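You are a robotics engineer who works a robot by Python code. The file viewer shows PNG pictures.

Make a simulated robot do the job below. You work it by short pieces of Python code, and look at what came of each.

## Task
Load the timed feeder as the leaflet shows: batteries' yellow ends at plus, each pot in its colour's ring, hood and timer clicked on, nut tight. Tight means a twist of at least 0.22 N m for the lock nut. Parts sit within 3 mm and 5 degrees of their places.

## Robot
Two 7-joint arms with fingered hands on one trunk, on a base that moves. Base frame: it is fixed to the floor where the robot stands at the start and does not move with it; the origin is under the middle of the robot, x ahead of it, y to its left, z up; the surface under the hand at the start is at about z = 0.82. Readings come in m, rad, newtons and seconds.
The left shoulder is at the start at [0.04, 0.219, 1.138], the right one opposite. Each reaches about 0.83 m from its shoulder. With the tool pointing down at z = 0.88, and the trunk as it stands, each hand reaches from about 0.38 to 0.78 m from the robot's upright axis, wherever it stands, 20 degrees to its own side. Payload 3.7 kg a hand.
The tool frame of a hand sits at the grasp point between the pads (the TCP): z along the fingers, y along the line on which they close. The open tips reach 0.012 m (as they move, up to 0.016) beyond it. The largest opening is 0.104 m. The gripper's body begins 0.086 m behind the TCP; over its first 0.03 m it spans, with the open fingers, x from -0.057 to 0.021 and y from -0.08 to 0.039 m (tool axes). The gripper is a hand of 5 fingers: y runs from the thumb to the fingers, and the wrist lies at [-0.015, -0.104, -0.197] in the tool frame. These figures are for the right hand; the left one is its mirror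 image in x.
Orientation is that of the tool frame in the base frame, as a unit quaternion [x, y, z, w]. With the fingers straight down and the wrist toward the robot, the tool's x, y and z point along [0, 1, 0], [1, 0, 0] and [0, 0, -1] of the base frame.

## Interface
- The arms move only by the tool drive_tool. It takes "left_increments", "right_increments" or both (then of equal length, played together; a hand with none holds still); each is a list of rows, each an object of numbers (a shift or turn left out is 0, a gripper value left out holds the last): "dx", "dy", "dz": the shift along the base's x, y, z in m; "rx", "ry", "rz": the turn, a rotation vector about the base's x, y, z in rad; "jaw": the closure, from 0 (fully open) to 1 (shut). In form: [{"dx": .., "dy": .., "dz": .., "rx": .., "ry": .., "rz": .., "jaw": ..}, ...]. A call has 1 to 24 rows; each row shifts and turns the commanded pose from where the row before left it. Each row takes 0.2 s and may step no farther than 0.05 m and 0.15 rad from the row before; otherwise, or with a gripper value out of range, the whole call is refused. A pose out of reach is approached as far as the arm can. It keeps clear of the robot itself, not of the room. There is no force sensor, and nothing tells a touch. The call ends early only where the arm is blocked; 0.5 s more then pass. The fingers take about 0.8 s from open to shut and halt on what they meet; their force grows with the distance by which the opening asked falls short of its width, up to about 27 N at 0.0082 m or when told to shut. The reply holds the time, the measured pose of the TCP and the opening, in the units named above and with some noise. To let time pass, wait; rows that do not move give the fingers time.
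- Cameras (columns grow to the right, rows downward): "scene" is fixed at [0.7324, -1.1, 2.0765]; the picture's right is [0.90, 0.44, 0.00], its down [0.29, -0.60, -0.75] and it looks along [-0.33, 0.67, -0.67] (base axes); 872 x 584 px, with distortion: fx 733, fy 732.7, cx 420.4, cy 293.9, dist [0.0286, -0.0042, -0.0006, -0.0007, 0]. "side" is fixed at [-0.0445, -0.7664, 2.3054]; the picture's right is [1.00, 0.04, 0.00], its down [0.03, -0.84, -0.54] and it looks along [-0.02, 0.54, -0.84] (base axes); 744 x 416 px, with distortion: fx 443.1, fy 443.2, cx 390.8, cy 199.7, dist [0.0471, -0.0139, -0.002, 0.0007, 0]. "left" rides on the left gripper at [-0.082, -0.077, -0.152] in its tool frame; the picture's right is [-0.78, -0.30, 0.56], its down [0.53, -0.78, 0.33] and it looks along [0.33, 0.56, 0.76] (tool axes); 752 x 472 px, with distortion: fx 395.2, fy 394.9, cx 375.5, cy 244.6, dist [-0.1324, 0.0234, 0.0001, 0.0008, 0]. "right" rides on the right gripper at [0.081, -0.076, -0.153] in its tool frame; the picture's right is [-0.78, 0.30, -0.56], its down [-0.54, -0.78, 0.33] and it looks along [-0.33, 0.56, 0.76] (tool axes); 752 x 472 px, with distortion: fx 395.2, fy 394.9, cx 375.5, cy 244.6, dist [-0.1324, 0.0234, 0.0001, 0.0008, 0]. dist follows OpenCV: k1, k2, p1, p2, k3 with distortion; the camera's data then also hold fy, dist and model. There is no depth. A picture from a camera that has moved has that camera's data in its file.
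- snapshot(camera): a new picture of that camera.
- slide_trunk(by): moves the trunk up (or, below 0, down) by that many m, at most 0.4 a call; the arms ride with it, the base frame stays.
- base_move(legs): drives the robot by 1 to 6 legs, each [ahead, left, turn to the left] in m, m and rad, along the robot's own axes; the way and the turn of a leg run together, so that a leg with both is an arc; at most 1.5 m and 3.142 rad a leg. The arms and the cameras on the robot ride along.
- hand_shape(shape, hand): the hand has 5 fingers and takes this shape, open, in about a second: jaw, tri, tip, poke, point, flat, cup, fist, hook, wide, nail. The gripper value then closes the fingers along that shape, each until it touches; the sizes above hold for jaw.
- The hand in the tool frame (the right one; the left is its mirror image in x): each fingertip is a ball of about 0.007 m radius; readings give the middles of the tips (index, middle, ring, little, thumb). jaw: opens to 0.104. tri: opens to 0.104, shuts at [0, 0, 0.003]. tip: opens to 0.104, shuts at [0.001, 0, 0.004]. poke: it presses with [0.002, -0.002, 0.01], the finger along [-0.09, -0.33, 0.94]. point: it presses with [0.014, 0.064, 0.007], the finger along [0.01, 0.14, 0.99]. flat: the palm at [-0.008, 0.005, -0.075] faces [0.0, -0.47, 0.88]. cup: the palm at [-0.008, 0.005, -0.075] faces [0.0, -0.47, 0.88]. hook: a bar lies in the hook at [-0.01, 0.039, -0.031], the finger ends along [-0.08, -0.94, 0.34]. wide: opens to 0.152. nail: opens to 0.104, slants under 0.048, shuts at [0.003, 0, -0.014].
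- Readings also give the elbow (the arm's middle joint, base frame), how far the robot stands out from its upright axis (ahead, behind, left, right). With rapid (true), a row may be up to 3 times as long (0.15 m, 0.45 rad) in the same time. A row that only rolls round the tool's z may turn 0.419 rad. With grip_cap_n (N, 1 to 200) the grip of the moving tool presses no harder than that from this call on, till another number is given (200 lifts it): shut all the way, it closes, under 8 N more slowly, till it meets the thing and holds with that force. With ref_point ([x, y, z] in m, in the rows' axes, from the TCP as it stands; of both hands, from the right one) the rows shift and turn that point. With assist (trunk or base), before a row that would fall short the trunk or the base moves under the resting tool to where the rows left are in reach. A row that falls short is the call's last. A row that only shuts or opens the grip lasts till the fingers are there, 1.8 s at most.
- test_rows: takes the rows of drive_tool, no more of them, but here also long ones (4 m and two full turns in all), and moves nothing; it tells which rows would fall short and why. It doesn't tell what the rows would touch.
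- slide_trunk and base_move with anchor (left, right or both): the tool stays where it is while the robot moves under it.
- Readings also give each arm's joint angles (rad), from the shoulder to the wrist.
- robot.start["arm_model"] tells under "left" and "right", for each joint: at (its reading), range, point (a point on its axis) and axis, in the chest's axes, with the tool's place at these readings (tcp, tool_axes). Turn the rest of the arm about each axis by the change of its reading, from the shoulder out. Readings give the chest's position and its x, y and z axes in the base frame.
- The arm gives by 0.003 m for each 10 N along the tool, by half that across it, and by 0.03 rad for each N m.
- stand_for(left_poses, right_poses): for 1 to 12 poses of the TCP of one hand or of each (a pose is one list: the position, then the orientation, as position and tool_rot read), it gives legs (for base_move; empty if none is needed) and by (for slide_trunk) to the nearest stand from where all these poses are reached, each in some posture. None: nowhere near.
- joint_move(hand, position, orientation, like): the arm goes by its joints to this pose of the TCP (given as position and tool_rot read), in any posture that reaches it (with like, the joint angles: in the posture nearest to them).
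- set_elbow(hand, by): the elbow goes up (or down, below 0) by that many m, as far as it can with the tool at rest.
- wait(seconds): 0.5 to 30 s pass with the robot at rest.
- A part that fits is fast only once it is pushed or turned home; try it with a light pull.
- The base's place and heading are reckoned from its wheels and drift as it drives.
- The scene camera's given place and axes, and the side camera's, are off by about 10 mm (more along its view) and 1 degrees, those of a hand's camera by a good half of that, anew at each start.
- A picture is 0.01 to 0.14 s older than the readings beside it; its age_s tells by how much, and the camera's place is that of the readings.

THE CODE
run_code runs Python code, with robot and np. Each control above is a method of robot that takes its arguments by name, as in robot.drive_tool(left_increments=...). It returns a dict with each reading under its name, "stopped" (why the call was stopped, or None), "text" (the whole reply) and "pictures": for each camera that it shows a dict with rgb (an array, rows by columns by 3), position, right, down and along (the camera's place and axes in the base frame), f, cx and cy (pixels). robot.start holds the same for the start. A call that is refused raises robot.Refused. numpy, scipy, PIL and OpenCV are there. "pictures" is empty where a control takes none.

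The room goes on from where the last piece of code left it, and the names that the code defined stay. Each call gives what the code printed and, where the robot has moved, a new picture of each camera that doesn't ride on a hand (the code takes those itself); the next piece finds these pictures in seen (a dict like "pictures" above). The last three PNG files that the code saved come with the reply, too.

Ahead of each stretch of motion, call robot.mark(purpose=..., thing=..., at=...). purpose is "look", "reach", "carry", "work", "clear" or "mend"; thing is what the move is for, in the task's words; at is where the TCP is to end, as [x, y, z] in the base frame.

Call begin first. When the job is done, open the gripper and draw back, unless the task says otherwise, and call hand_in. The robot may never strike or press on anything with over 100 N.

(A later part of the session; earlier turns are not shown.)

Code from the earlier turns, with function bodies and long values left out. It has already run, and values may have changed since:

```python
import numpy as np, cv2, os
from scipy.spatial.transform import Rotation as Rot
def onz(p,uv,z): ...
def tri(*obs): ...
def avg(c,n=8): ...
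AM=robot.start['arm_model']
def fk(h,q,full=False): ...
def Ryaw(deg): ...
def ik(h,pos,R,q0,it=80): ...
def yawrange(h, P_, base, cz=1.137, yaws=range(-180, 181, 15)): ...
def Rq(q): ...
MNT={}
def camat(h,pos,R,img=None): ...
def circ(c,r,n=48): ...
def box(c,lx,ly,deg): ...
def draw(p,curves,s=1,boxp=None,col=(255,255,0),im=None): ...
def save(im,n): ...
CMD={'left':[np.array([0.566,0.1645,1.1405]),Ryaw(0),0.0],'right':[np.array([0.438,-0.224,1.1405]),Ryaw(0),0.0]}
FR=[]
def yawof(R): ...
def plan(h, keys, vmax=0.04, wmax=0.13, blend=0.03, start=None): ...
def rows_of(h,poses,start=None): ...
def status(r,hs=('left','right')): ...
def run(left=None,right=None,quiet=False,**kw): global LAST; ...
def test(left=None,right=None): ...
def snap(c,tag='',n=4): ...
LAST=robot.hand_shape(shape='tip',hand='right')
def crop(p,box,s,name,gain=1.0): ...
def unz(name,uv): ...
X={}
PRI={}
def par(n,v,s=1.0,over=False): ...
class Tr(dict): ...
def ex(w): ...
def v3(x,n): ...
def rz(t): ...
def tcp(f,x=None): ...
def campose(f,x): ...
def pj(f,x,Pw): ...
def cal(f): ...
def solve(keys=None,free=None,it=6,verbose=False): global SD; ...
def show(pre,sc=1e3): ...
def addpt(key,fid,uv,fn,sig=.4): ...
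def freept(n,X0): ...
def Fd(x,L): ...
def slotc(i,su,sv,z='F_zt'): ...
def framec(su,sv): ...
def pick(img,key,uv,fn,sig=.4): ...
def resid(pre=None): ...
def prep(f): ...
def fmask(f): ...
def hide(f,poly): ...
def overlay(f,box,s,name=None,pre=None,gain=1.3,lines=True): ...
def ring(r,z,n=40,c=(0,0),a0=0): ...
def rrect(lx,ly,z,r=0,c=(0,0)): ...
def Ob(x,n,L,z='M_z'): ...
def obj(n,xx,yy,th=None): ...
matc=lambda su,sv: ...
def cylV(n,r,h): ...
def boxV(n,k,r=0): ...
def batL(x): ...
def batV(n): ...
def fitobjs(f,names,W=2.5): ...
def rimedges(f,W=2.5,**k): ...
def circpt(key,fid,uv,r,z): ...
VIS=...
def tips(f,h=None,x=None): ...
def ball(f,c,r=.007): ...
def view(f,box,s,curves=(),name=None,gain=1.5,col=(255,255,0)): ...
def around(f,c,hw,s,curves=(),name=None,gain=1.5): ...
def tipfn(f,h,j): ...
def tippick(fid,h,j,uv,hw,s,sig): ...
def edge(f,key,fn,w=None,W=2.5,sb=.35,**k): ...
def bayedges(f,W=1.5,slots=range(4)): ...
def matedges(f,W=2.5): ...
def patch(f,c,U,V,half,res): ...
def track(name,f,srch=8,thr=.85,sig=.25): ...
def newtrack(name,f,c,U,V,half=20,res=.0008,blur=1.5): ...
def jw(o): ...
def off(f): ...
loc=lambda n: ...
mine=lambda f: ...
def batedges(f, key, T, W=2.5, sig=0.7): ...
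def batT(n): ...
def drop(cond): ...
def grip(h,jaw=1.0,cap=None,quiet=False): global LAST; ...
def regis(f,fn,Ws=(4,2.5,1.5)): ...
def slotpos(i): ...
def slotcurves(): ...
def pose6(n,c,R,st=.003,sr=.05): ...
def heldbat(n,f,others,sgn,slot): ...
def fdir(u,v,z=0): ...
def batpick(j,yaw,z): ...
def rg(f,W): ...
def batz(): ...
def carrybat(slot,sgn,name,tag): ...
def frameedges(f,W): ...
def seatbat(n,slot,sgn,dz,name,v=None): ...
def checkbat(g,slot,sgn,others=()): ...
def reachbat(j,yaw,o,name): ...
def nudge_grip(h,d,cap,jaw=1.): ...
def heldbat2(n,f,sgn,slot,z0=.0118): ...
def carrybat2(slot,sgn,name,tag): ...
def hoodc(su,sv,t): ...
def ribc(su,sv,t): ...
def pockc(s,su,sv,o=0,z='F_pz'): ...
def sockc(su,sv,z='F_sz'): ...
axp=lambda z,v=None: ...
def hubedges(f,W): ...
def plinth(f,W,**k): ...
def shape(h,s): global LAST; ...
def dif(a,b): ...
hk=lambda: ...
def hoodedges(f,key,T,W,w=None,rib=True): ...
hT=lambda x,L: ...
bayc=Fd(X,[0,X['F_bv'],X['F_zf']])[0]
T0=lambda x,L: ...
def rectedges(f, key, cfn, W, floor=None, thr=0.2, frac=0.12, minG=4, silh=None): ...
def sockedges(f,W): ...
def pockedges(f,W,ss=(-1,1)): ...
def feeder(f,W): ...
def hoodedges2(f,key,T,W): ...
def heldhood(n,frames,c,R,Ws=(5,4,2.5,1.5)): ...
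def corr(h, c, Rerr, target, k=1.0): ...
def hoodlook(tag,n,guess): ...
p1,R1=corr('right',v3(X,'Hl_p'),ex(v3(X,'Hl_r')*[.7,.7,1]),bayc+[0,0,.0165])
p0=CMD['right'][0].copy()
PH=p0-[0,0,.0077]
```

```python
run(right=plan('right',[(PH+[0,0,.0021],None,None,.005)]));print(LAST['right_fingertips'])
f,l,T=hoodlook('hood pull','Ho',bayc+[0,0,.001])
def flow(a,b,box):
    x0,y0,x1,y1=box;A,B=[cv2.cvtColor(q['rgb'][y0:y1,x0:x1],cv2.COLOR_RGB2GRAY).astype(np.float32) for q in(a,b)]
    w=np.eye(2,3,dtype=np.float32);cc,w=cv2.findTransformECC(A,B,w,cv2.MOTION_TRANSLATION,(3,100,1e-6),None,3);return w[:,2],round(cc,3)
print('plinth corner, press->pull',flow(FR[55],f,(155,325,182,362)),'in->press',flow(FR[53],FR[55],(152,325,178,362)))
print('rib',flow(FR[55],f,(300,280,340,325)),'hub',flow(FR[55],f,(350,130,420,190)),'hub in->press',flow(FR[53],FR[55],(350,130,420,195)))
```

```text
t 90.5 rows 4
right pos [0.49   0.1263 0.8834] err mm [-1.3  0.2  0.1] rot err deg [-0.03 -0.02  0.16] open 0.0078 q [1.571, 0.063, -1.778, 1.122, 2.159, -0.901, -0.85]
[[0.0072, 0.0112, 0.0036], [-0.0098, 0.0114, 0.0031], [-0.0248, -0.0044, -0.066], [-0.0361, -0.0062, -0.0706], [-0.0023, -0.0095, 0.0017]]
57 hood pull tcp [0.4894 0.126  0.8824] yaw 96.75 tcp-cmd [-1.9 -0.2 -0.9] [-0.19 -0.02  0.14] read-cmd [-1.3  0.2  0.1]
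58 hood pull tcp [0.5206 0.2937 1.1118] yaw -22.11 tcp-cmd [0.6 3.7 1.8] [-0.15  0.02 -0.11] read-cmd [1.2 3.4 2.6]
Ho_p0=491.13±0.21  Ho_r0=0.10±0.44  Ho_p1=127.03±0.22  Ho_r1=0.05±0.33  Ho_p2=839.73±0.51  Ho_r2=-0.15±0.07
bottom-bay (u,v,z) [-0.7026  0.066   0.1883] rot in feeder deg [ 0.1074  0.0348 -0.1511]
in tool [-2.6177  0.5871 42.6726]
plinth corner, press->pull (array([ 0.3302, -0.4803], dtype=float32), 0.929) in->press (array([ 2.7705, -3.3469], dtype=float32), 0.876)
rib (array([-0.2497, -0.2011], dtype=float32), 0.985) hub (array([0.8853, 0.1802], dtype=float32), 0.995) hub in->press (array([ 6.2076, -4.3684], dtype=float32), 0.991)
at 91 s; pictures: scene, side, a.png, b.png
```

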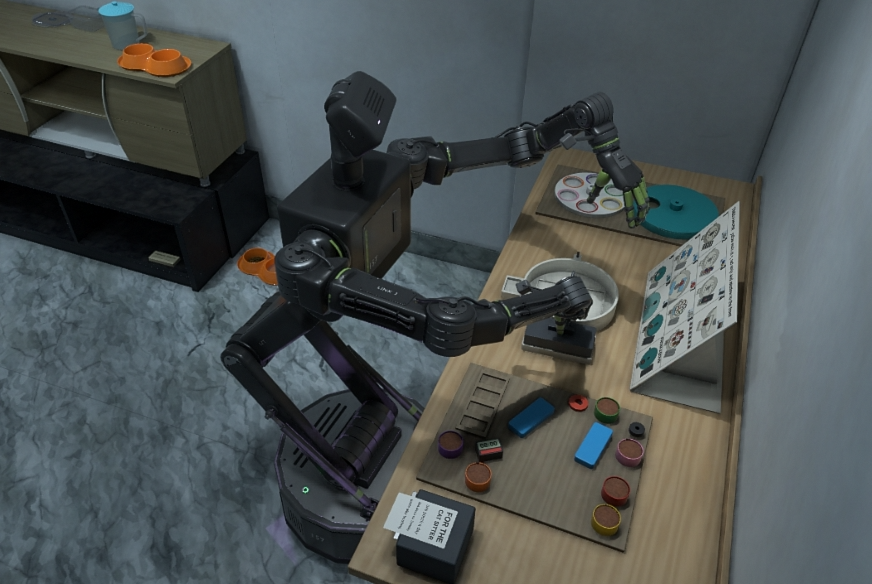

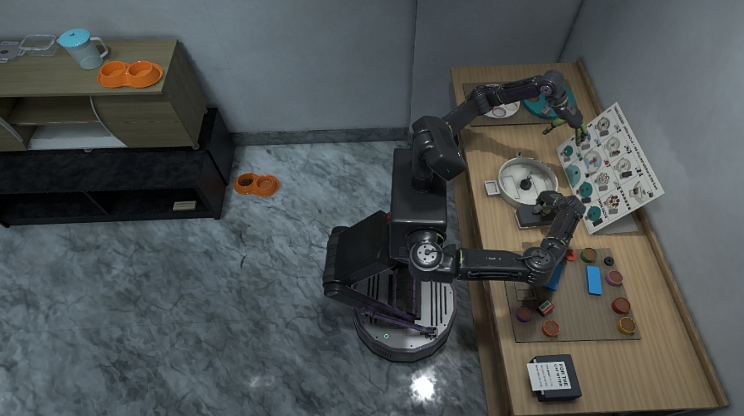

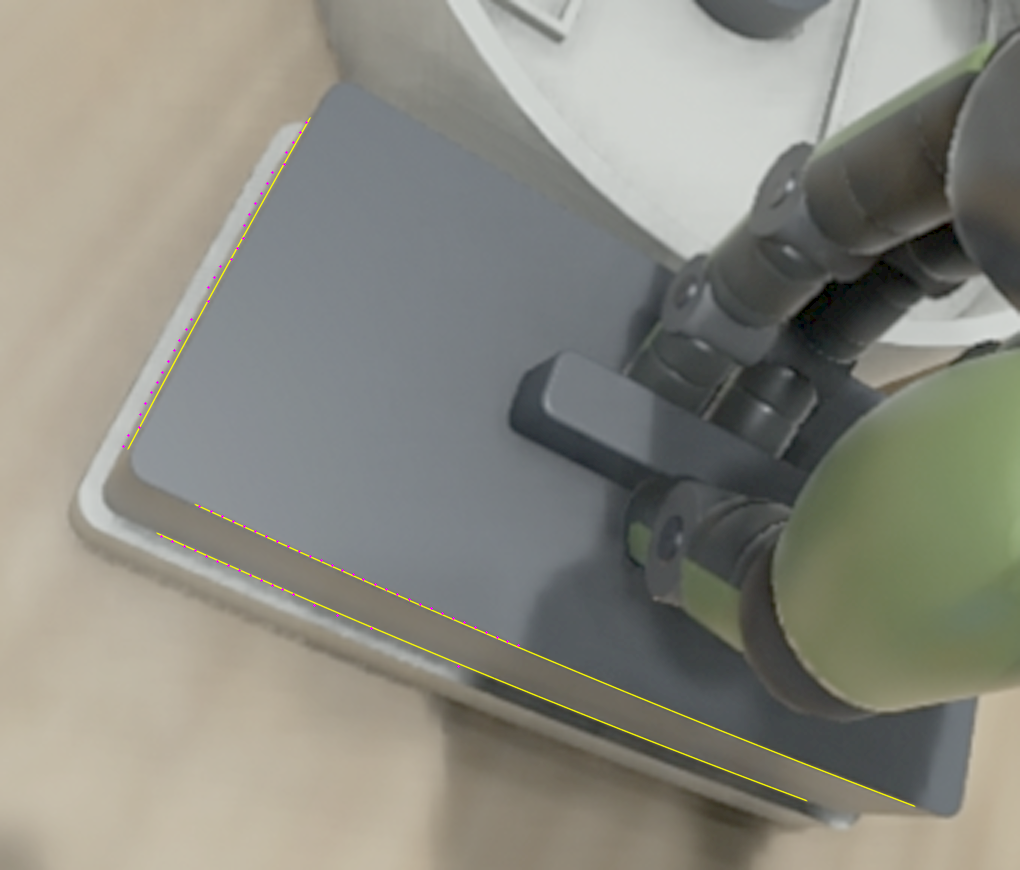

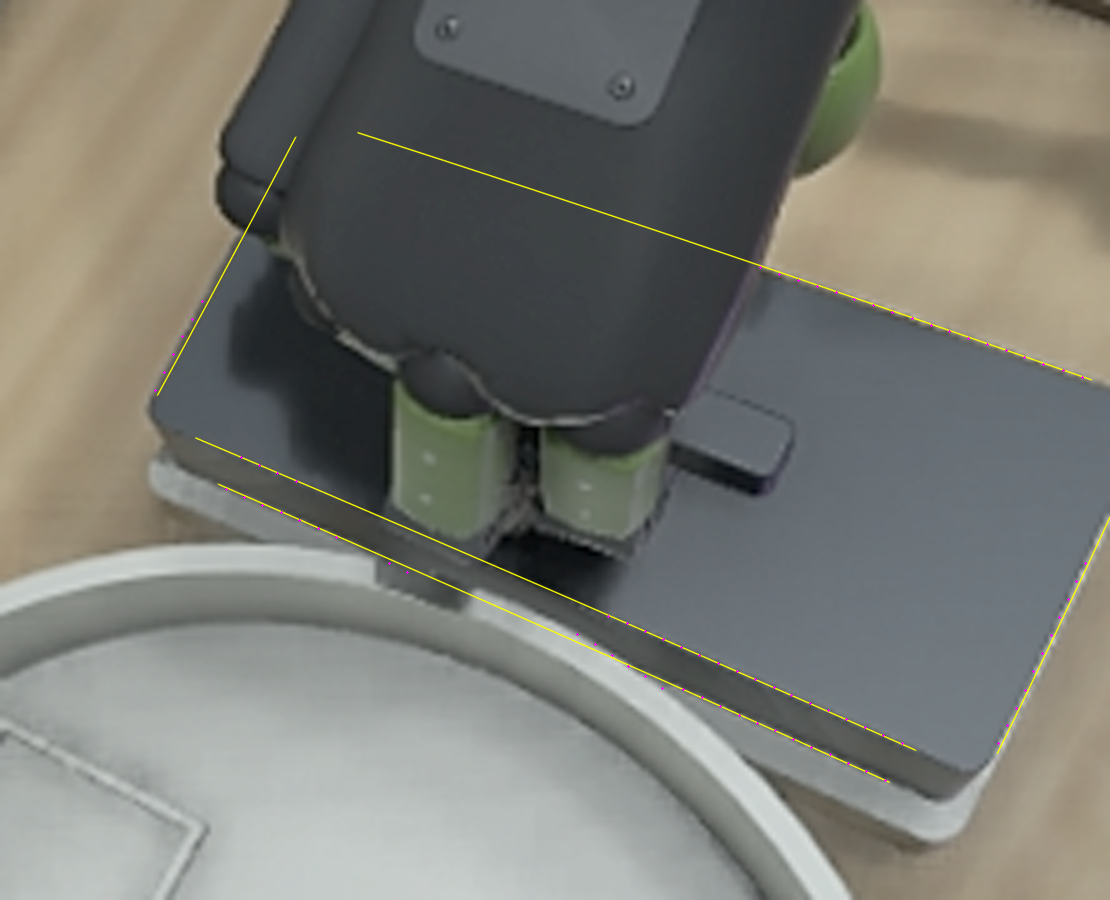

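```python
drop(lambda k:k[1][0]=='H')
import time
a=crop(FR[37],(100,72,232,182),6,'a.png',1.8);b=crop(FR[34],(85,160,205,258),6,'b.png',1.8);c=crop(FR[28],(145,290,270,445),5,'c.png',1.8)
def fkq(h,q): return fk(h,q,True)
def okpose(h,P_,R,base,seeds):
    Rb=rz(np.radians(base[2]));pos=Rb.T@(np.array(P_)-[base[0],base[1],base[3]]);best=-1
    lo,hi=np.array(AM[h]['range']).T
    for q0 in seeds:
        q,e=ik(h,pos,Rb.T@R,q0,40)
        if e<1e-3:
            best=max(best,min(q[3]-.25,np.minimum(q-lo,hi-q).min()+.05))
            if best>.1:break
    return best
SE=[[1.34,.564,-1.511,2.279,.733,-1.66,1.56],[1.569,.087,-1.751,1.199,2.103,-.911,-.833],[1.541,.553,-1.782,1.454,2.039,-1.796,-2.325]]
Fp=lambda u,v,z:Fd(X,[u,v,z])[0]
TT={'timer':((.466,-.234,.85),218.8),'sock':(Fp(-.142,0,.855),99.8),'ice1a':((.513,-.114,.845),-21),'ice1b':((.513,-.114,.845),159),'ice2':((.65,-.15,.845),-7),'iceN':(Fp(-.061,-.03,.845),9.8),'iceF':(Fp(.061,.02,.85),9.8),'iceF180':(Fp(.061,.03,.845),189.8),'wash':((.589,-.028,.842),70),'shaft':(Fp(0,0,.94),20),'yel':((.717,-.283,.852),5),'nut':((.72,-.046,.845),20)}
t0=time.time()
for y,hd,cz in[(.13,20,1.137),(.2,20,1.137),(.2,35,1.137),(.28,35,1.137),(.28,50,1.137),(.28,35,1.2)]:
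    base=(.015-.082*y,y,hd,cz)
    print(np.round(base,3),{k:round(okpose('right',p,Ryaw(yw),base,SE[::-1] if yw>130 else SE),2) for k,(p,yw) in TT.items()})
print(time.time()-t0)
```

```text
[ 0.004  0.13  20.     1.137] {'timer': -1, 'sock': np.float64(0.46), 'ice1a': np.float64(0.36), 'ice1b': np.float64(0.34), 'ice2': np.float64(0.94), 'iceN': np.float64(0.31), 'iceF': np.float64(0.57), 'iceF180': -1, 'wash': np.float64(0.96), 'shaft': np.float64(0.44), 'yel': np.float64(0.68), 'nut': np.float64(0.97)}
[-0.001  0.2   20.     1.137] {'timer': np.float64(0.13), 'sock': np.float64(0.32), 'ice1a': np.float64(0.43), 'ice1b': np.float64(0.27), 'ice2': np.float64(1.06), 'iceN': np.float64(0.31), 'iceF': np.float64(0.58), 'iceF180': -1, 'wash': np.float64(0.82), 'shaft': np.float64(0.47), 'yel': np.float64(0.23), 'nut': np.float64(0.88)}
[-0.001  0.2   35.     1.137] {'timer': -1, 'sock': np.float64(0.12), 'ice1a': np.float64(0.33), 'ice1b': np.float64(0.3), 'ice2': np.float64(0.8), 'iceN': np.float64(0.12), 'iceF': np.float64(0.52), 'iceF180': np.float64(0.29), 'wash': np.float64(0.68), 'shaft': np.float64(0.27), 'yel': np.float64(0.48), 'nut': np.float64(1.1)}
[-0.008  0.28  35.     1.137] {'timer': -1, 'sock': -1, 'ice1a': np.float64(0.45), 'ice1b': np.float64(0.21), 'ice2': np.float64(0.78), 'iceN': -1, 'iceF': np.float64(0.42), 'iceF180': np.float64(0.32), 'wash': np.float64(0.53), 'shaft': np.float64(0.13), 'yel': -1, 'nut': np.float64(0.89)}
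[-0.008  0.28  50.     1.137] {'timer': -1, 'sock': -1, 'ice1a': np.float64(0.12), 'ice1b': np.float64(0.19), 'ice2': np.float64(0.57), 'iceN': -1, 'iceF': np.float64(0.23), 'iceF180': np.float64(0.4), 'wash': np.float64(0.45), 'shaft': -1, 'yel': -1, 'nut': np.float64(0.68)}
[-0.008  0.28  35.     1.2  ] {'timer': -1, 'sock': np.float64(0.16), 'ice1a': np.float64(0.6), 'ice1b': np.float64(0.21), 'ice2': np.float64(0.89), 'iceN': np.float64(0.1), 'iceF': np.float64(0.51), 'iceF180': np.float64(0.4), 'wash': np.float64(0.3), 'shaft': np.float64(0.16), 'yel': -1, 'nut': np.float64(0.79)}
0.5688180923461914
at 91 s; pictures: a.png, b.png, c.png
```

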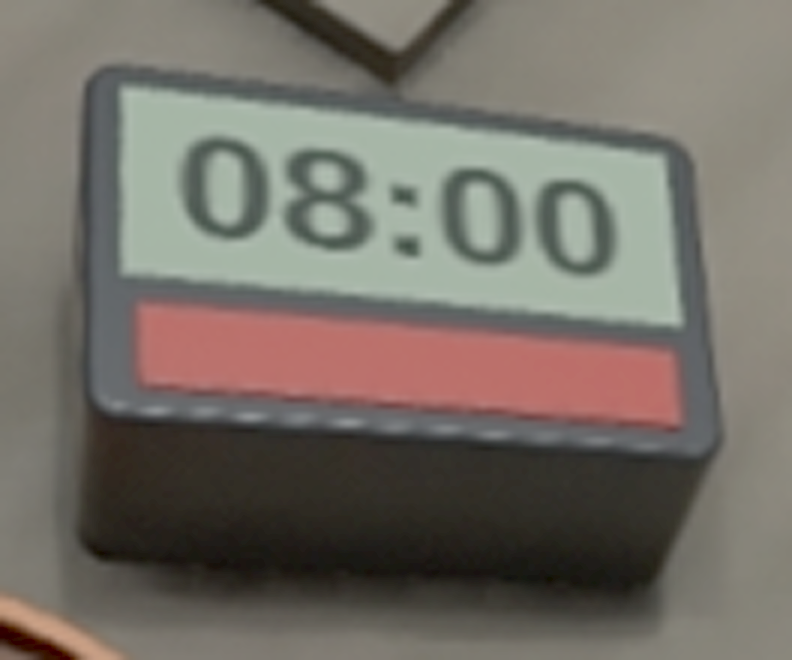

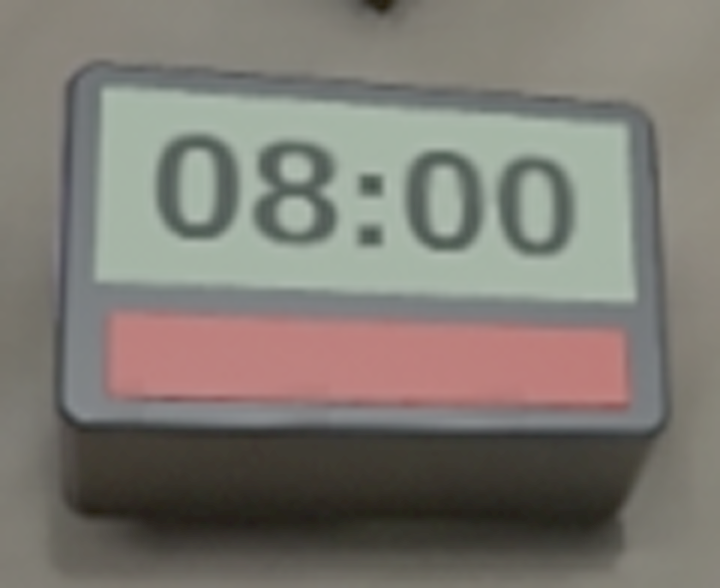

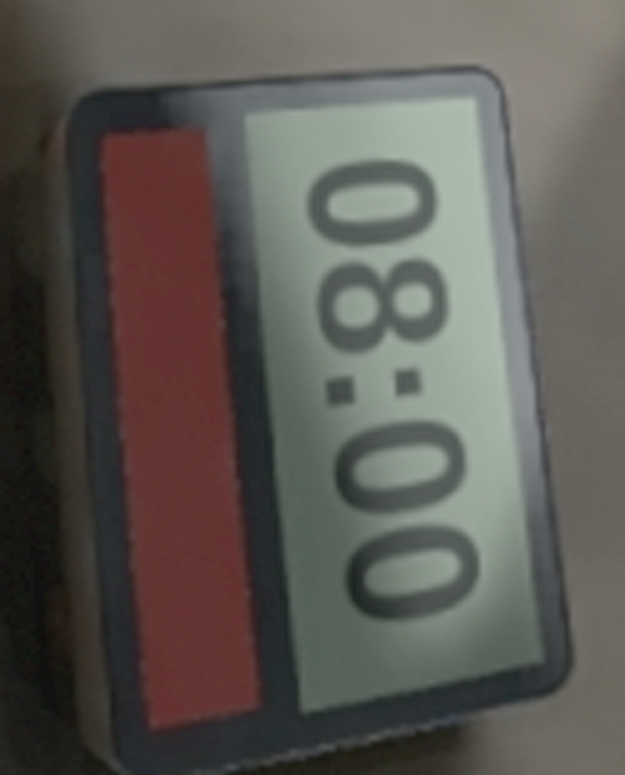

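```python
drop(lambda k:k[1]=='timer')
for i in VIS:VIS[i]=[n for n in VIS[i] if n!='timer']
for n,v in dict(timer_dl=.044,timer_d0=-.003,timer_d1=.014,timer_sl=.042,timer_s0=-.013,timer_s1=-.006).items():par(n,v,.01)
X['timer_h']=.022;PRI['timer_h']=(.022,.01);PRI['timer_l']=(.049,.003);PRI['timer_w']=(.033,.003)
def timL(x): return {'d':[(s*x['timer_dl']/2,x[k],x['timer_h']) for s,k in[(-1,'timer_d1'),(1,'timer_d1'),(1,'timer_d0'),(-1,'timer_d0')]],'s':[(s*x['timer_sl']/2,x[k],x['timer_h']) for s,k in[(-1,'timer_s1'),(1,'timer_s1'),(1,'timer_s0'),(-1,'timer_s0')]],'o':[(s*x['timer_l']/2,t*x['timer_w']/2,x['timer_h']-.0007) for s,t in[(-1,1),(1,1),(1,-1),(-1,-1)]],'b':[(s*x['timer_l']/2,t*x['timer_w']/2,0) for s,t in[(-1,1),(1,1),(1,-1),(-1,-1)]]}
tT=lambda x,L:Ob(x,'timer',L)
D={'a.png':{'d':[(119,85),(668,155),(685,329),(120,273)],'s':[(136,301),(678,350),(684,429),(138,384)],'o':[(87,60),(690,140),(725,459),(86,413)],'b':[None,None,(657,587),(80,555)]},
   'b.png':{'d':[(101,86),(629,124),(637,302),(95,281)],'s':[(108,312),(626,329),(631,407),(106,396)],'o':[(70,59),(653,103),(671,434),(55,425)]},
   'c.png':{'d':[(477,97),(544,662),(302,713),(245,114)],'s':[(206,127),(261,705),(149,729),(101,133)],'o':[(497,62),(577,690),None,(66,89)]}}
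for img,d in D.items():
    for k,l_ in d.items():
        for j,uv in enumerate(l_):
            if uv: pick(img,f'timer{k}{j}',uv,(lambda k,j:lambda x:tT(x,timL(x)[k][j]))(k,j),.3 if k in'ds' else .6)
solve(it=3);show('timer');show('M_z');show('F_s');show('right');show('ice');show('wash');show('pot');resid(lambda k:k[1].startswith('timer'))
ty=np.degrees(X['timer_th'])+180
def margin(h,P_,R,base,seeds,n=6):
    Rb=rz(np.radians(base[2]));pos=Rb.T@(np.array(P_)-[base[0],base[1],base[3]]);best=-1;lo,hi=np.array(AM[h]['range']).T;rng=np.random.default_rng(0)
    for q0 in seeds+[np.clip(np.array(seeds[0])+rng.normal(0,.5,7),lo,hi) for i in range(n)]:
        q,e=ik(h,pos,Rb.T@R,q0,40)
        if e<1e-3: best=max(best,min(q[3]-.25,np.minimum(q-lo,hi-q).min()))
    return round(float(best),2)
for cz in(1.137,1.22):
    for y,hd in[(0,0),(.1,0),(.1,10),(.15,10),(.2,10),(.15,20),(.2,20),(.2,30)]:
        base=(0 if y==0 else .015-.082*y,y,hd,cz)
        print(np.round(base,3),'timer',[margin('right',(.466,-.234,z),Ryaw(ty),base,SE[::-1]) for z in(.85,.89)],{k:margin('right',TT[k][0],Ryaw(TT[k][1]),base,SE[::-1] if TT[k][1]>130 else SE,3) for k in['sock','iceN','iceF','iceF180','yel','shaft']})
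```

```text
timer_x=466.78±0.34  timer_y=-233.28±0.36  timer_th=38.77±0.09  timer_l=49.36±0.19  timer_w=33.24±0.20  timer_h=23.21±0.30  timer_dl=44.21±0.12  timer_d0=-4.06±0.11  timer_d1=14.08±0.12  timer_sl=42.14±0.12  timer_s0=-14.40±0.11  timer_s1=-6.78±0.11
M_z=830.55±0.79
F_sw=27.18±0.06  F_sl=52.38±0.07  F_su=-142.06±0.20  F_sL=51.17±0.32  F_sW=34.60±0.20  F_sz=842.15±0.82  F_szf=834.69±0.83
right_t0=0.98±0.28  right_r0=0.41±0.04  right_t1=2.09±0.28  right_r1=-0.22±0.03  right_t2=-4.46±0.75  right_r2=0.13±0.05
ice1_x=513.84±0.29  ice1_y=-114.07±0.29  ice1_th=68.83±0.09  ice2_x=650.90±0.36  ice2_y=-122.98±0.36  ice2_th=83.28±0.18  ice_l=102.96±0.24  ice_w=40.98±0.18  ice_h=14.89±0.17
wash_x=589.63±0.30  wash_y=-28.68±0.29  wash_th=0.00  wash_r=20.09±0.13  wash_h=7.30±0.17
pot_r=24.94±0.06  pot_h=27.35±0.13
{('pt', 37): (28, 0.29, 1.6), ('pt', 34): (24, 0.2, 0.3), ('pt', 28): (22, 0.37, 0.5)}
[0.    0.    0.    1.137] timer [-1.0, -1.0] {'sock': 0.2, 'iceN': 0.03, 'iceF': -1.0, 'iceF180': -1.0, 'yel': 0.41, 'shaft': -1.0}
[0.007 0.1   0.    1.137] timer [-1.0, 0.02] {'sock': 0.52, 'iceN': 0.35, 'iceF': 0.08, 'iceF180': -1.0, 'yel': 0.12, 'shaft': 0.29}
[ 0.007  0.1   10.     1.137] timer [-1.0, -1.0] {'sock': 0.63, 'iceN': 0.45, 'iceF': 0.32, 'iceF180': -1.0, 'yel': 0.57, 'shaft': 0.49}
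[ 0.003  0.15  10.     1.137] timer [-1.0, -1.0] {'sock': 0.51, 'iceN': 0.52, 'iceF': 0.49, 'iceF180': -1.0, 'yel': 0.3, 'shaft': 0.61}
[-0.001  0.2   10.     1.137] timer [0.04, 0.02] {'sock': 0.42, 'iceN': 0.4, 'iceF': 0.64, 'iceF180': -1.0, 'yel': -1.0, 'shaft': 0.59}
[ 0.003  0.15  20.     1.137] timer [-1.0, -1.0] {'sock': 0.37, 'iceN': 0.39, 'iceF': 0.65, 'iceF180': -1.0, 'yel': 0.58, 'shaft': 0.55}
[-0.001  0.2   20.     1.137] timer [0.08, 0.03] {'sock': 0.27, 'iceN': 0.26, 'iceF': 0.68, 'iceF180': -1.0, 'yel': 0.23, 'shaft': 0.44}
[-0.001  0.2   30.     1.137] timer [0.1, 0.02] {'sock': 0.14, 'iceN': 0.13, 'iceF': 0.61, 'iceF180': 0.29, 'yel': 0.44, 'shaft': 0.29}
[0.   0.   0.   1.22] timer [-1.0, -1.0] {'sock': 0.18, 'iceN': 0.02, 'iceF': -1.0, 'iceF180': -1.0, 'yel': 0.09, 'shaft': -1.0}
[0.007 0.1   0.    1.22 ] timer [-1.0, -1.0] {'sock': 0.51, 'iceN': 0.35, 'iceF': 0.03, 'iceF180': -1.0, 'yel': -1.0, 'shaft': 0.28}
[ 0.007  0.1   10.     1.22 ] timer [-1.0, -1.0] {'sock': 0.69, 'iceN': 0.51, 'iceF': 0.28, 'iceF180': -1.0, 'yel': 0.36, 'shaft': 0.49}
[ 0.003  0.15  10.     1.22 ] timer [0.02, -1.0] {'sock': 0.63, 'iceN': 0.59, 'iceF': 0.45, 'iceF180': -1.0, 'yel': -1.0, 'shaft': 0.64}
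[-0.001  0.2   10.     1.22 ] timer [0.14, 0.11] {'sock': 0.54, 'iceN': 0.53, 'iceF': 0.61, 'iceF180': -1.0, 'yel': -1.0, 'shaft': 0.63}
[ 0.003  0.15  20.     1.22 ] timer [-1.0, -1.0] {'sock': 0.49, 'iceN': 0.52, 'iceF': 0.68, 'iceF180': -1.0, 'yel': 0.38, 'shaft': 0.61}
[-0.001  0.2   20.     1.22 ] timer [0.08, 0.08] {'sock': 0.4, 'iceN': 0.4, 'iceF': 0.7, 'iceF180': -1.0, 'yel': -1.0, 'shaft': 0.48}
[-0.001  0.2   30.     1.22 ] timer [0.06, 0.08] {'sock': 0.28, 'iceN': 0.28, 'iceF': 0.64, 'iceF180': 0.15, 'yel': 0.15, 'shaft': 0.33}
at 91 s; pictures: none, as the robot has not moved
```

```python
gs=cal(FR[6]);print(onz(gs,[(592,190),(676,203)],.865))
SL=[[1.344,.883,-.614,1.658,1.292,-1.721,.192],[1.569,.087,-1.751,1.199,2.103,-.911,-.833],[1.34,.564,-1.511,2.279,.733,-1.66,1.56]]
for y,hd,cz in[(.2,25,1.137),(.2,28,1.137),(.22,25,1.137),(.22,25,1.17),(.2,28,1.17),(.24,25,1.137)]:
    base=(-.005,y,hd,cz)
    print(np.round(base,3),'timer',[margin('right',(.466,-.234,z),Ryaw(ty-d),base,SE[::-1],10) for z,d in((.85,0),(.89,0),(.85,8))],{k:margin('right',TT[k][0],Ryaw(TT[k][1]),base,SE[::-1] if TT[k][1]>130 else SE,3) for k in['sock','iceN','iceF180','ice1b','yel','shaft']},'iceF180hi',margin('right',Fp(.061,.03,.95),Ryaw(189.8),base,SE[::-1]),'car',margin('left',(.36,.775,.87),Ryaw(40),base,SL),margin('left',Fp(0,0,.97),Ryaw(-45),base,SL))
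base=(-.005,.2,28,1.137);Rb=rz(np.radians(28));print(ik('right',Rb.T@(np.array([.466,-.234,.85])-[-.005,.2,1.137]),Rb.T@Ryaw(ty),SE[2],200))
```

```text
[[0.3884 0.7223 0.865 ]
 [0.619  0.7668 0.865 ]]
[-0.005  0.2   25.     1.137] timer [0.09, 0.02, -1.0] {'sock': 0.22, 'iceN': 0.21, 'iceF180': 0.06, 'ice1b': 0.27, 'yel': 0.32, 'shaft': 0.38} iceF180hi 0.04 car 0.93 0.58
[-0.005  0.2   28.     1.137] timer [0.1, 0.02, -1.0] {'sock': 0.18, 'iceN': 0.17, 'iceF180': 0.23, 'ice1b': 0.27, 'yel': 0.37, 'shaft': 0.33} iceF180hi 0.11 car 0.96 0.51
[-0.005  0.22  25.     1.137] timer [0.11, 0.02, 0.07] {'sock': 0.18, 'iceN': 0.16, 'iceF180': 0.21, 'ice1b': 0.25, 'yel': 0.1, 'shaft': 0.33} iceF180hi 0.1 car 0.87 0.53
[-0.005  0.22  25.     1.17 ] timer [0.14, 0.09, 0.06] {'sock': 0.23, 'iceN': 0.21, 'iceF180': 0.18, 'ice1b': 0.33, 'yel': -1.0, 'shaft': 0.33} iceF180hi 0.14 car 0.9 0.54
[-0.005  0.2   28.     1.17 ] timer [0.08, 0.08, -1.0] {'sock': 0.22, 'iceN': 0.22, 'iceF180': 0.2, 'ice1b': 0.35, 'yel': 0.29, 'shaft': 0.34} iceF180hi 0.15 car 1.01 0.52
[-0.005  0.24  25.     1.137] timer [0.13, 0.02, 0.11] {'sock': 0.15, 'iceN': 0.11, 'iceF180': 0.26, 'ice1b': 0.23, 'yel': -1.0, 'shaft': 0.28} iceF180hi 0.13 car 0.81 0.48
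(array([-0.5045,  1.9861, -0.2279,  1.7709,  1.7685, -1.4113, -2.982 ]), np.float64(0.07598003720472664))
at 91 s; pictures: none, as the robot has not moved
```

```python
p0=CMD['right'][0];tc=np.array([X['timer_x'],X['timer_y'],X['M_z']+X['timer_h']-.004])
for yw in(ty,ty-5,ty-10,ty-15):
    R_=plan('right',[(p0+[0,0,.045],None,None,.025),(tc+[0,0,.05],yw,None),(tc,None,None,.02)])
    print(round(yw,1),end=' ');test(right=R_)
```

```text
218.8 23 rows: every row is in reach
right fingertips at the last pose, as now bent (base frame): [[0.463, -0.246, 0.848], [0.453, -0.233, 0.847], [0.455, -0.212, 0.917], [0.449, -0.201, 0.922], [0.474, -0.226, 0.849]]
213.8 22 rows: every row is in reach
right fingertips at the last pose, as now bent (base frame): [[0.462, -0.245, 0.848], [0.453, -0.231, 0.847], [0.457, -0.21, 0.917], [0.452, -0.199, 0.922], [0.474, -0.226, 0.849]]
208.8 21 rows: every row is in reach
right fingertips at the last pose, as now bent (base frame): [[0.461, -0.245, 0.848], [0.453, -0.23, 0.847], [0.459, -0.21, 0.917], [0.455, -0.198, 0.922], [0.475, -0.227, 0.849]]
203.8 21 rows: every row is in reach
right fingertips at the last pose, as now bent (base frame): [[0.46, -0.245, 0.848], [0.453, -0.23, 0.847], [0.461, -0.21, 0.917], [0.458, -0.198, 0.922], [0.476, -0.229, 0.849]]
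at 91 s; pictures: scene, side
```

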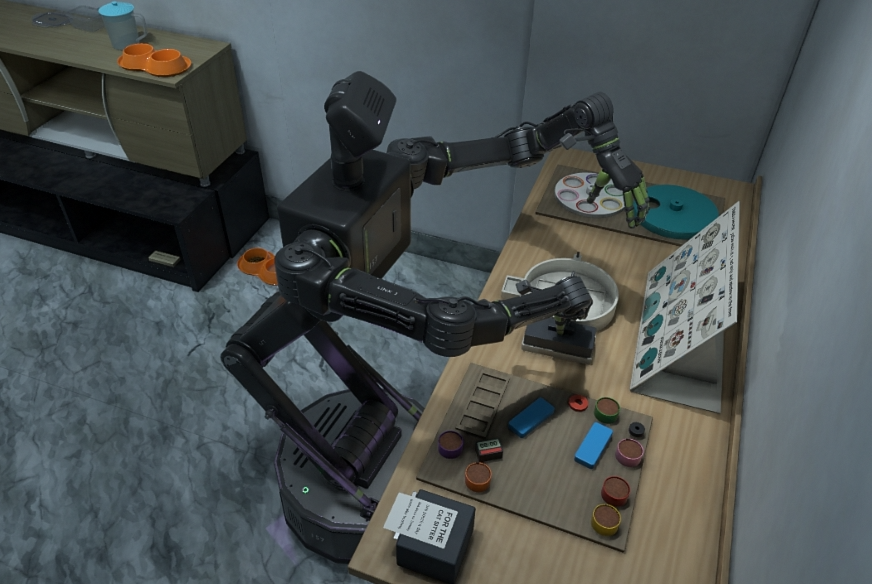

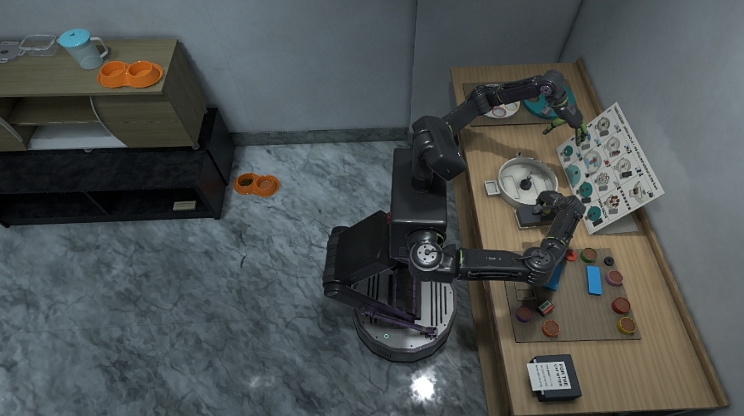

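```python
show('purple');show('orange')
robot.mark(purpose='clear',thing='hood',at=[.49,.126,.93])
grip('right',jw(.036))
tc=np.array([X['timer_x'],X['timer_y'],X['M_z']+X['timer_h']-.0055+.004])+Ryaw(ty)@[.001,.002,0]
robot.mark(purpose='reach',thing='timer',at=[float(v) for v in tc])
p0=CMD['right'][0]
run(right=plan('right',[(p0+[0,0,.045],None,None,.025),(tc+[0,0,.065],ty,jw(.060)),(tc+[0,0,.03],None,None,.02)]))
print(LAST['right_fingertips'],LAST['chest position'])
f=snap('right','timer pre');l=snap('left','hood on')
def timcurves(T): L=timL(X);return [T(X,np.array(L[k])[[0,1,2,3,0]]) for k in 'dso']
view(f,(0,0,752,472),2,timcurves(tT),'a.png',1.8);
```

```text
purple_x=392.05±0.37  purple_y=-258.24±0.36  purple_th=0.00
orange_x=472.67±0.38  orange_y=-303.39±0.37  orange_th=0.00
right pos [0.4922 0.1236 0.8838] err mm [ 0.9 -2.5  0.5] rot err deg [-0.13 -0.14  0.04] open 0.0376 q [1.573, 0.065, -1.778, 1.124, 2.157, -0.899, -0.848]
tips [0.0076, 0.0248, 0.0046] [-0.009, 0.0261, 0.0034] [-0.0003, -0.0261, 0.0029]
t 96.8 rows 22
right pos [ 0.4652 -0.2364  0.8822] err mm [-0.6 -1.1 -0.1] rot err deg [-0.11  0.31  0.04] open 0.0588 q [1.703, 0.476, -1.988, 1.344, 1.861, -1.895, -3.007]
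[[0.0084, 0.037, 0.0051], [-0.0093, 0.0371, 0.0042], [-0.0246, -0.0067, -0.0553], [-0.0362, -0.0094, -0.0615], [0.0001, -0.0372, 0.0026]] [0.0035, 0.0015, 1.1387]
at 97 s; pictures: scene, side, a.png
```

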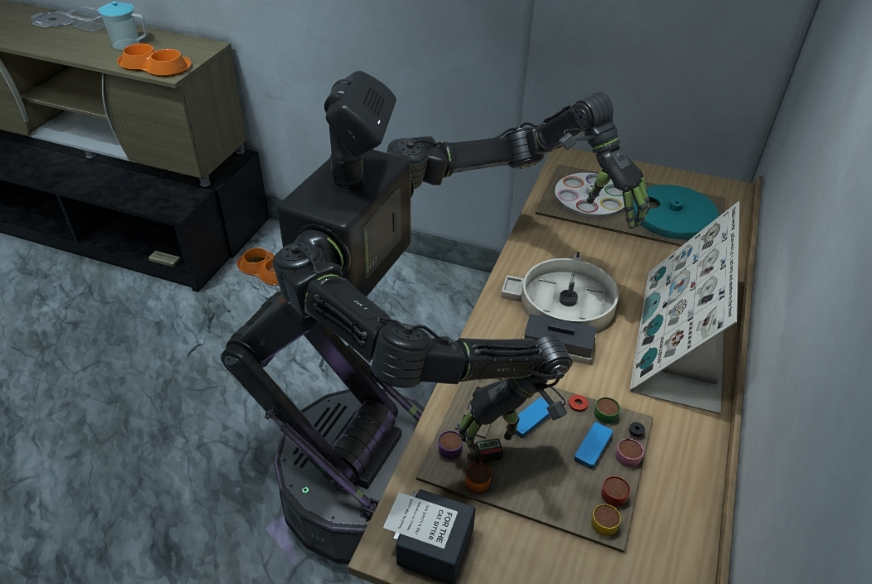

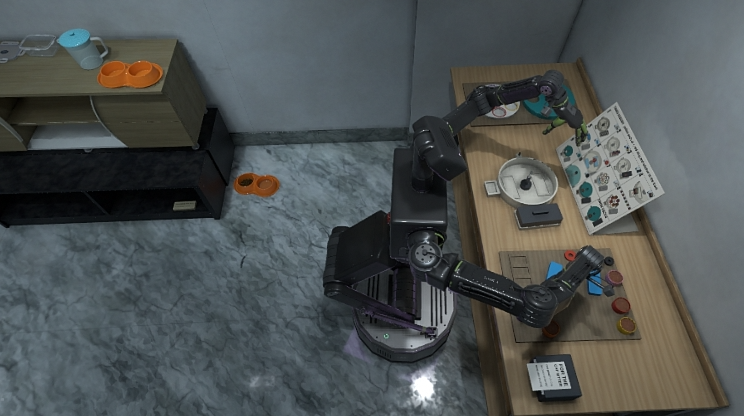

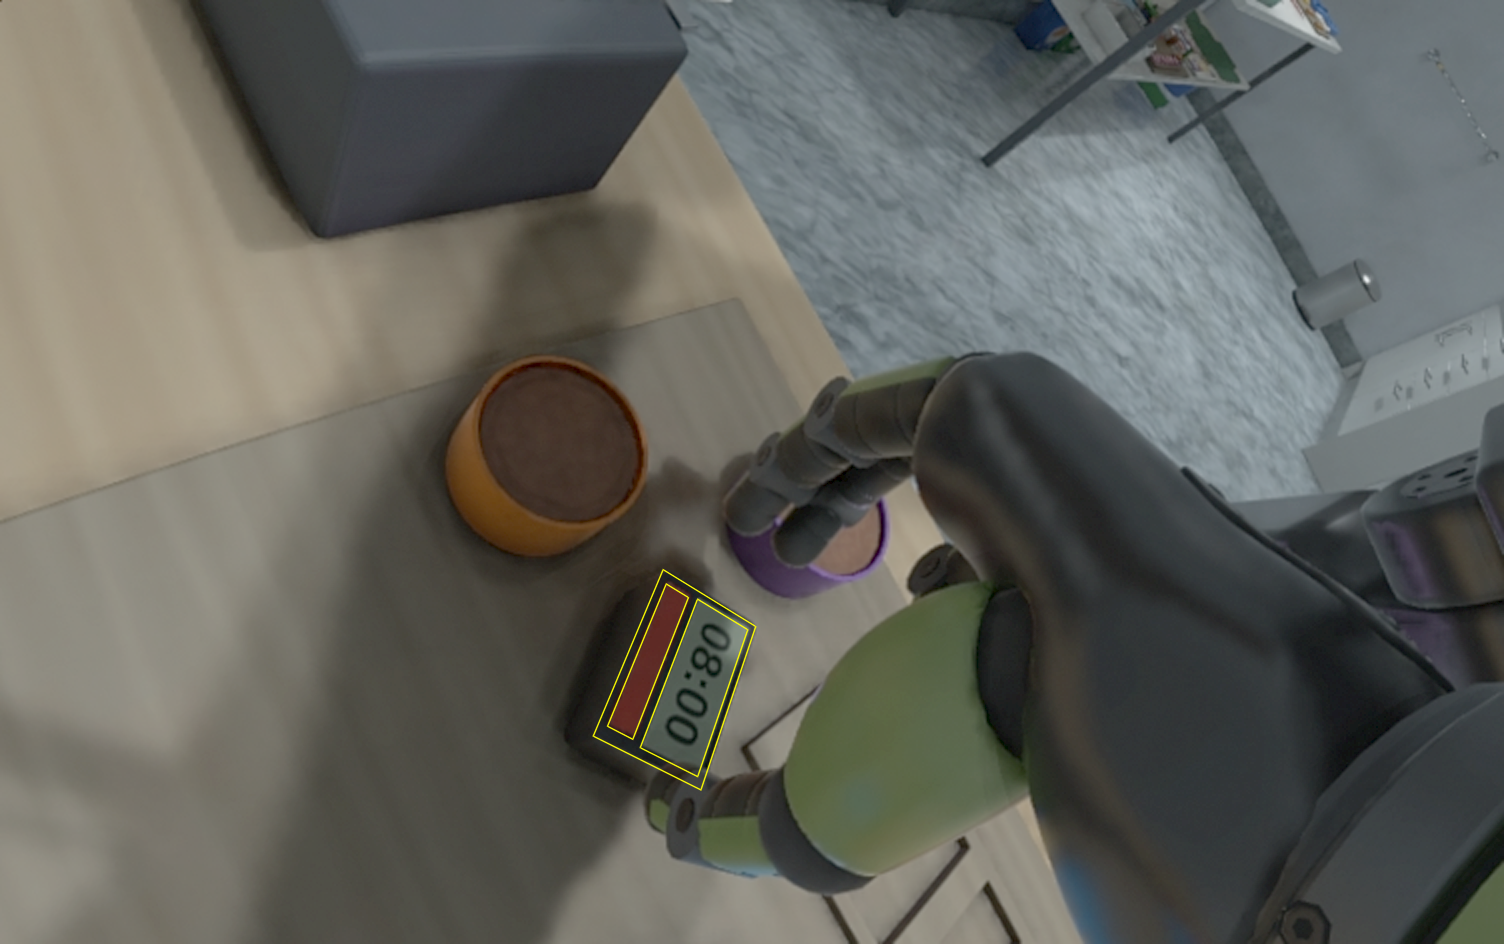

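```python
def timedges(f,key,T,W):
    ccw=[3,2,1,0]
    edge(f,key+'d',lambda x:T(x,np.array(timL(x)['d'])[ccw]),(1,1,1),W,closed=True,sb=.3,step=2.5,sig=.4)
    edge(f,key+'s',lambda x:T(x,np.array(timL(x)['s'])[ccw]),(2,-1,-1),W,closed=True,sb=.3,step=2.5,sig=.6)
hide(f,[(355,225),(355,290),(430,290),(430,200)]);hide(f,[(318,382),(318,440),(400,450),(400,382)])
o=regis(f,lambda f,W:(timedges(f,'timer',tT,W),fitobjs(f,['orange'],W)))
run(right=plan('right',[(tc-o,None,None,.013)]))
f=snap('right','timer open');hide(f,[(355,225),(355,285),(430,290),(430,200)]);hide(f,[(318,378),(318,440),(400,450),(400,378)])
o2=regis(f,lambda f,W:(timedges(f,'timer',tT,W),fitobjs(f,['orange'],W)));miss=tcp(f)[0]-tc;print('miss',miss*1e3)
if np.abs(miss).max()<.0022:
    grip('right',1,22)
    f=snap('right','timer grip');view(f,(250,220,450,430),4,timcurves(tT),'a.png',2)
```

```text
59 timer pre tcp [ 0.4665 -0.2359  0.8831] yaw -141.30 tcp-cmd [ 0.6 -0.6  0.9] [-0.16  0.2  -0.07] read-cmd [-0.6 -1.1 -0.1]
t 98.0 rows 4
right pos [ 0.4671 -0.2344  0.8516] err mm [1.9 0.3 0.2] rot err deg [-0.11  0.31 -0.11] open 0.0588 q [1.625, 0.464, -1.967, 1.307, 1.806, -1.868, -3.011]
61 timer open tcp [ 0.4675 -0.235   0.8518] yaw -141.40 tcp-cmd [ 2.2 -0.3  0.4] [-0.12  0.26 -0.17] read-cmd [1.9 0.3 0.2]
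miss [ 1.6277  0.2702 -0.4955]
right pos [ 0.4673 -0.2345  0.8518] err mm [2.1 0.2 0.4] rot err deg [-0.11  0.31 -0.11] open 0.045 q [1.627, 0.464, -1.967, 1.309, 1.806, -1.866, -3.011]
tips [0.0079, 0.0283, 0.0033] [-0.0088, 0.0286, 0.0037] [-0.0001, -0.0299, 0.0028]
at 99 s; pictures: scene, side, a.png
```

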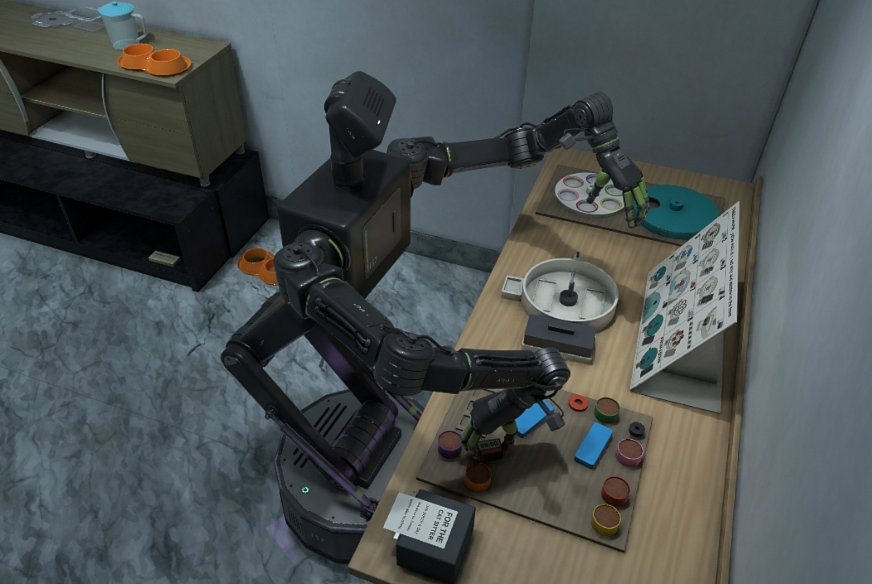

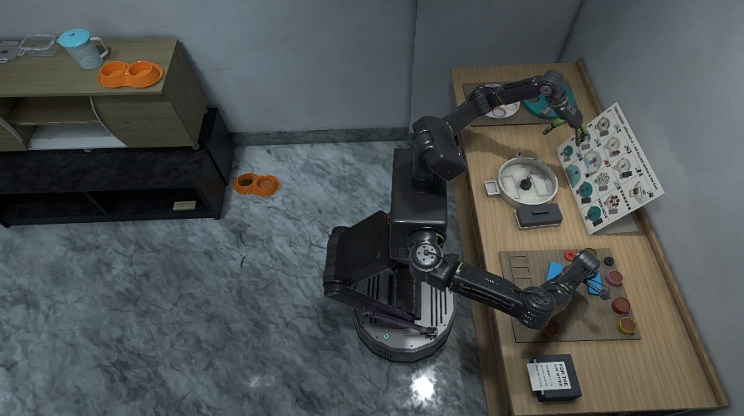

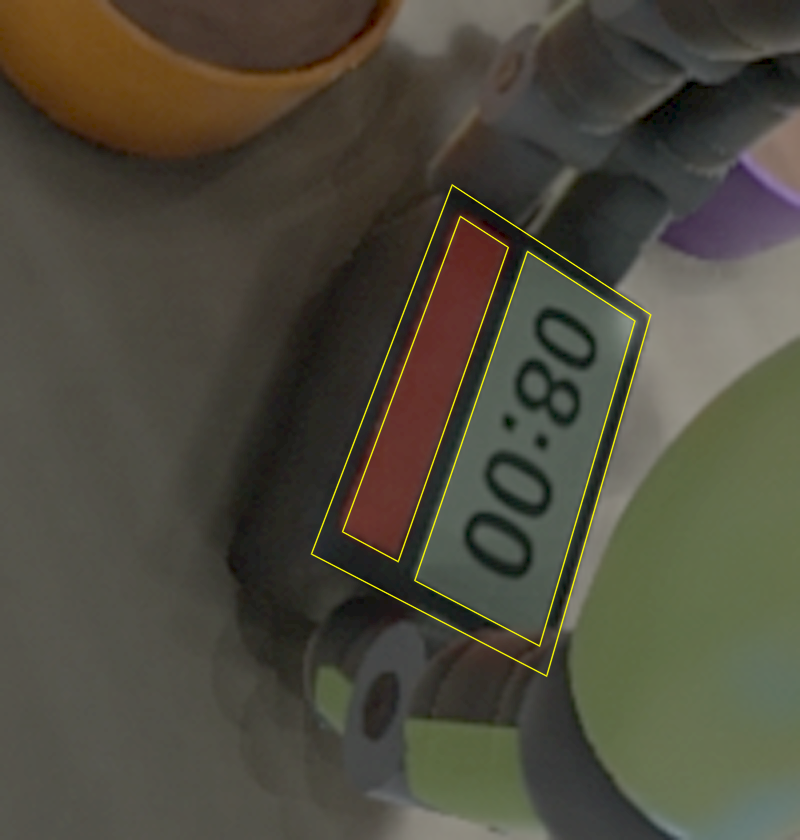

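```python
def Rtilt(yaw,tx=0,ty_=0): return Ryaw(yaw)@Rot.from_euler('xy',[tx,ty_],degrees=True).as_matrix()
def feedcurves():
    c=[0,1,2,3,0]
    return [Fd(X,circ((0,0,X['F_zr']),X['F_R'])),Fd(X,circ((0,0,X['F_hz']),X['F_hr'])),Fd(X,[[0,0,X['F_hz']],[0,0,X['F_tz']]]),Fd(X,rrect(X['F_sW'],X['F_sL'],X['F_sz'],0,(X['F_su'],0)))[c]]+[Fd(X,rrect(X['F_pw'],X['F_pl'],X['F_pz'],0,(s_*X['F_pu'],0)))[c] for s_ in(-1,1)]+[Fd(X,[[0,X['F_pv'],X['F_pz0']],[0,X['F_pv'],X['F_pz1']]])]
ims=[];CAND=[]
for cam,yaw,tx in[((.43,.60,1.12),-90,-20),((.42,.58,1.14),-80,-12),((.45,.62,1.10),-100,-25),((.40,.56,1.16),-75,-5)]:
    R=Rtilt(yaw,tx);pos=np.array(cam)-R@MNT['left'][1];CAND.append((pos,R));print(pos,R[:,2],[margin('left',pos,R,b,SL) for b in[(0,0,0,1.137),(-.005,.2,28,1.137)]])
    ims.append(draw(camat('left',pos,R,FR[2]['rgb']),feedcurves()))
save(np.vstack([np.hstack(ims[:2]),np.hstack(ims[2:])]),'a.png')
```

```text
[0.5115 0.476  1.003 ] [ 0.     -0.342  -0.9397] [-1.0, -1.0]
[0.5188 0.4893 1.0068] [ 0.0361 -0.2048 -0.9781] [-1.0, -1.0]
[0.507  0.4741 0.9942] [-0.0734 -0.4162 -0.9063] [-1.0, -1.0]
[0.5019 0.4947 1.0148] [ 0.0226 -0.0842 -0.9962] [0.22, 0.28]
at 99 s; pictures: a.png
```

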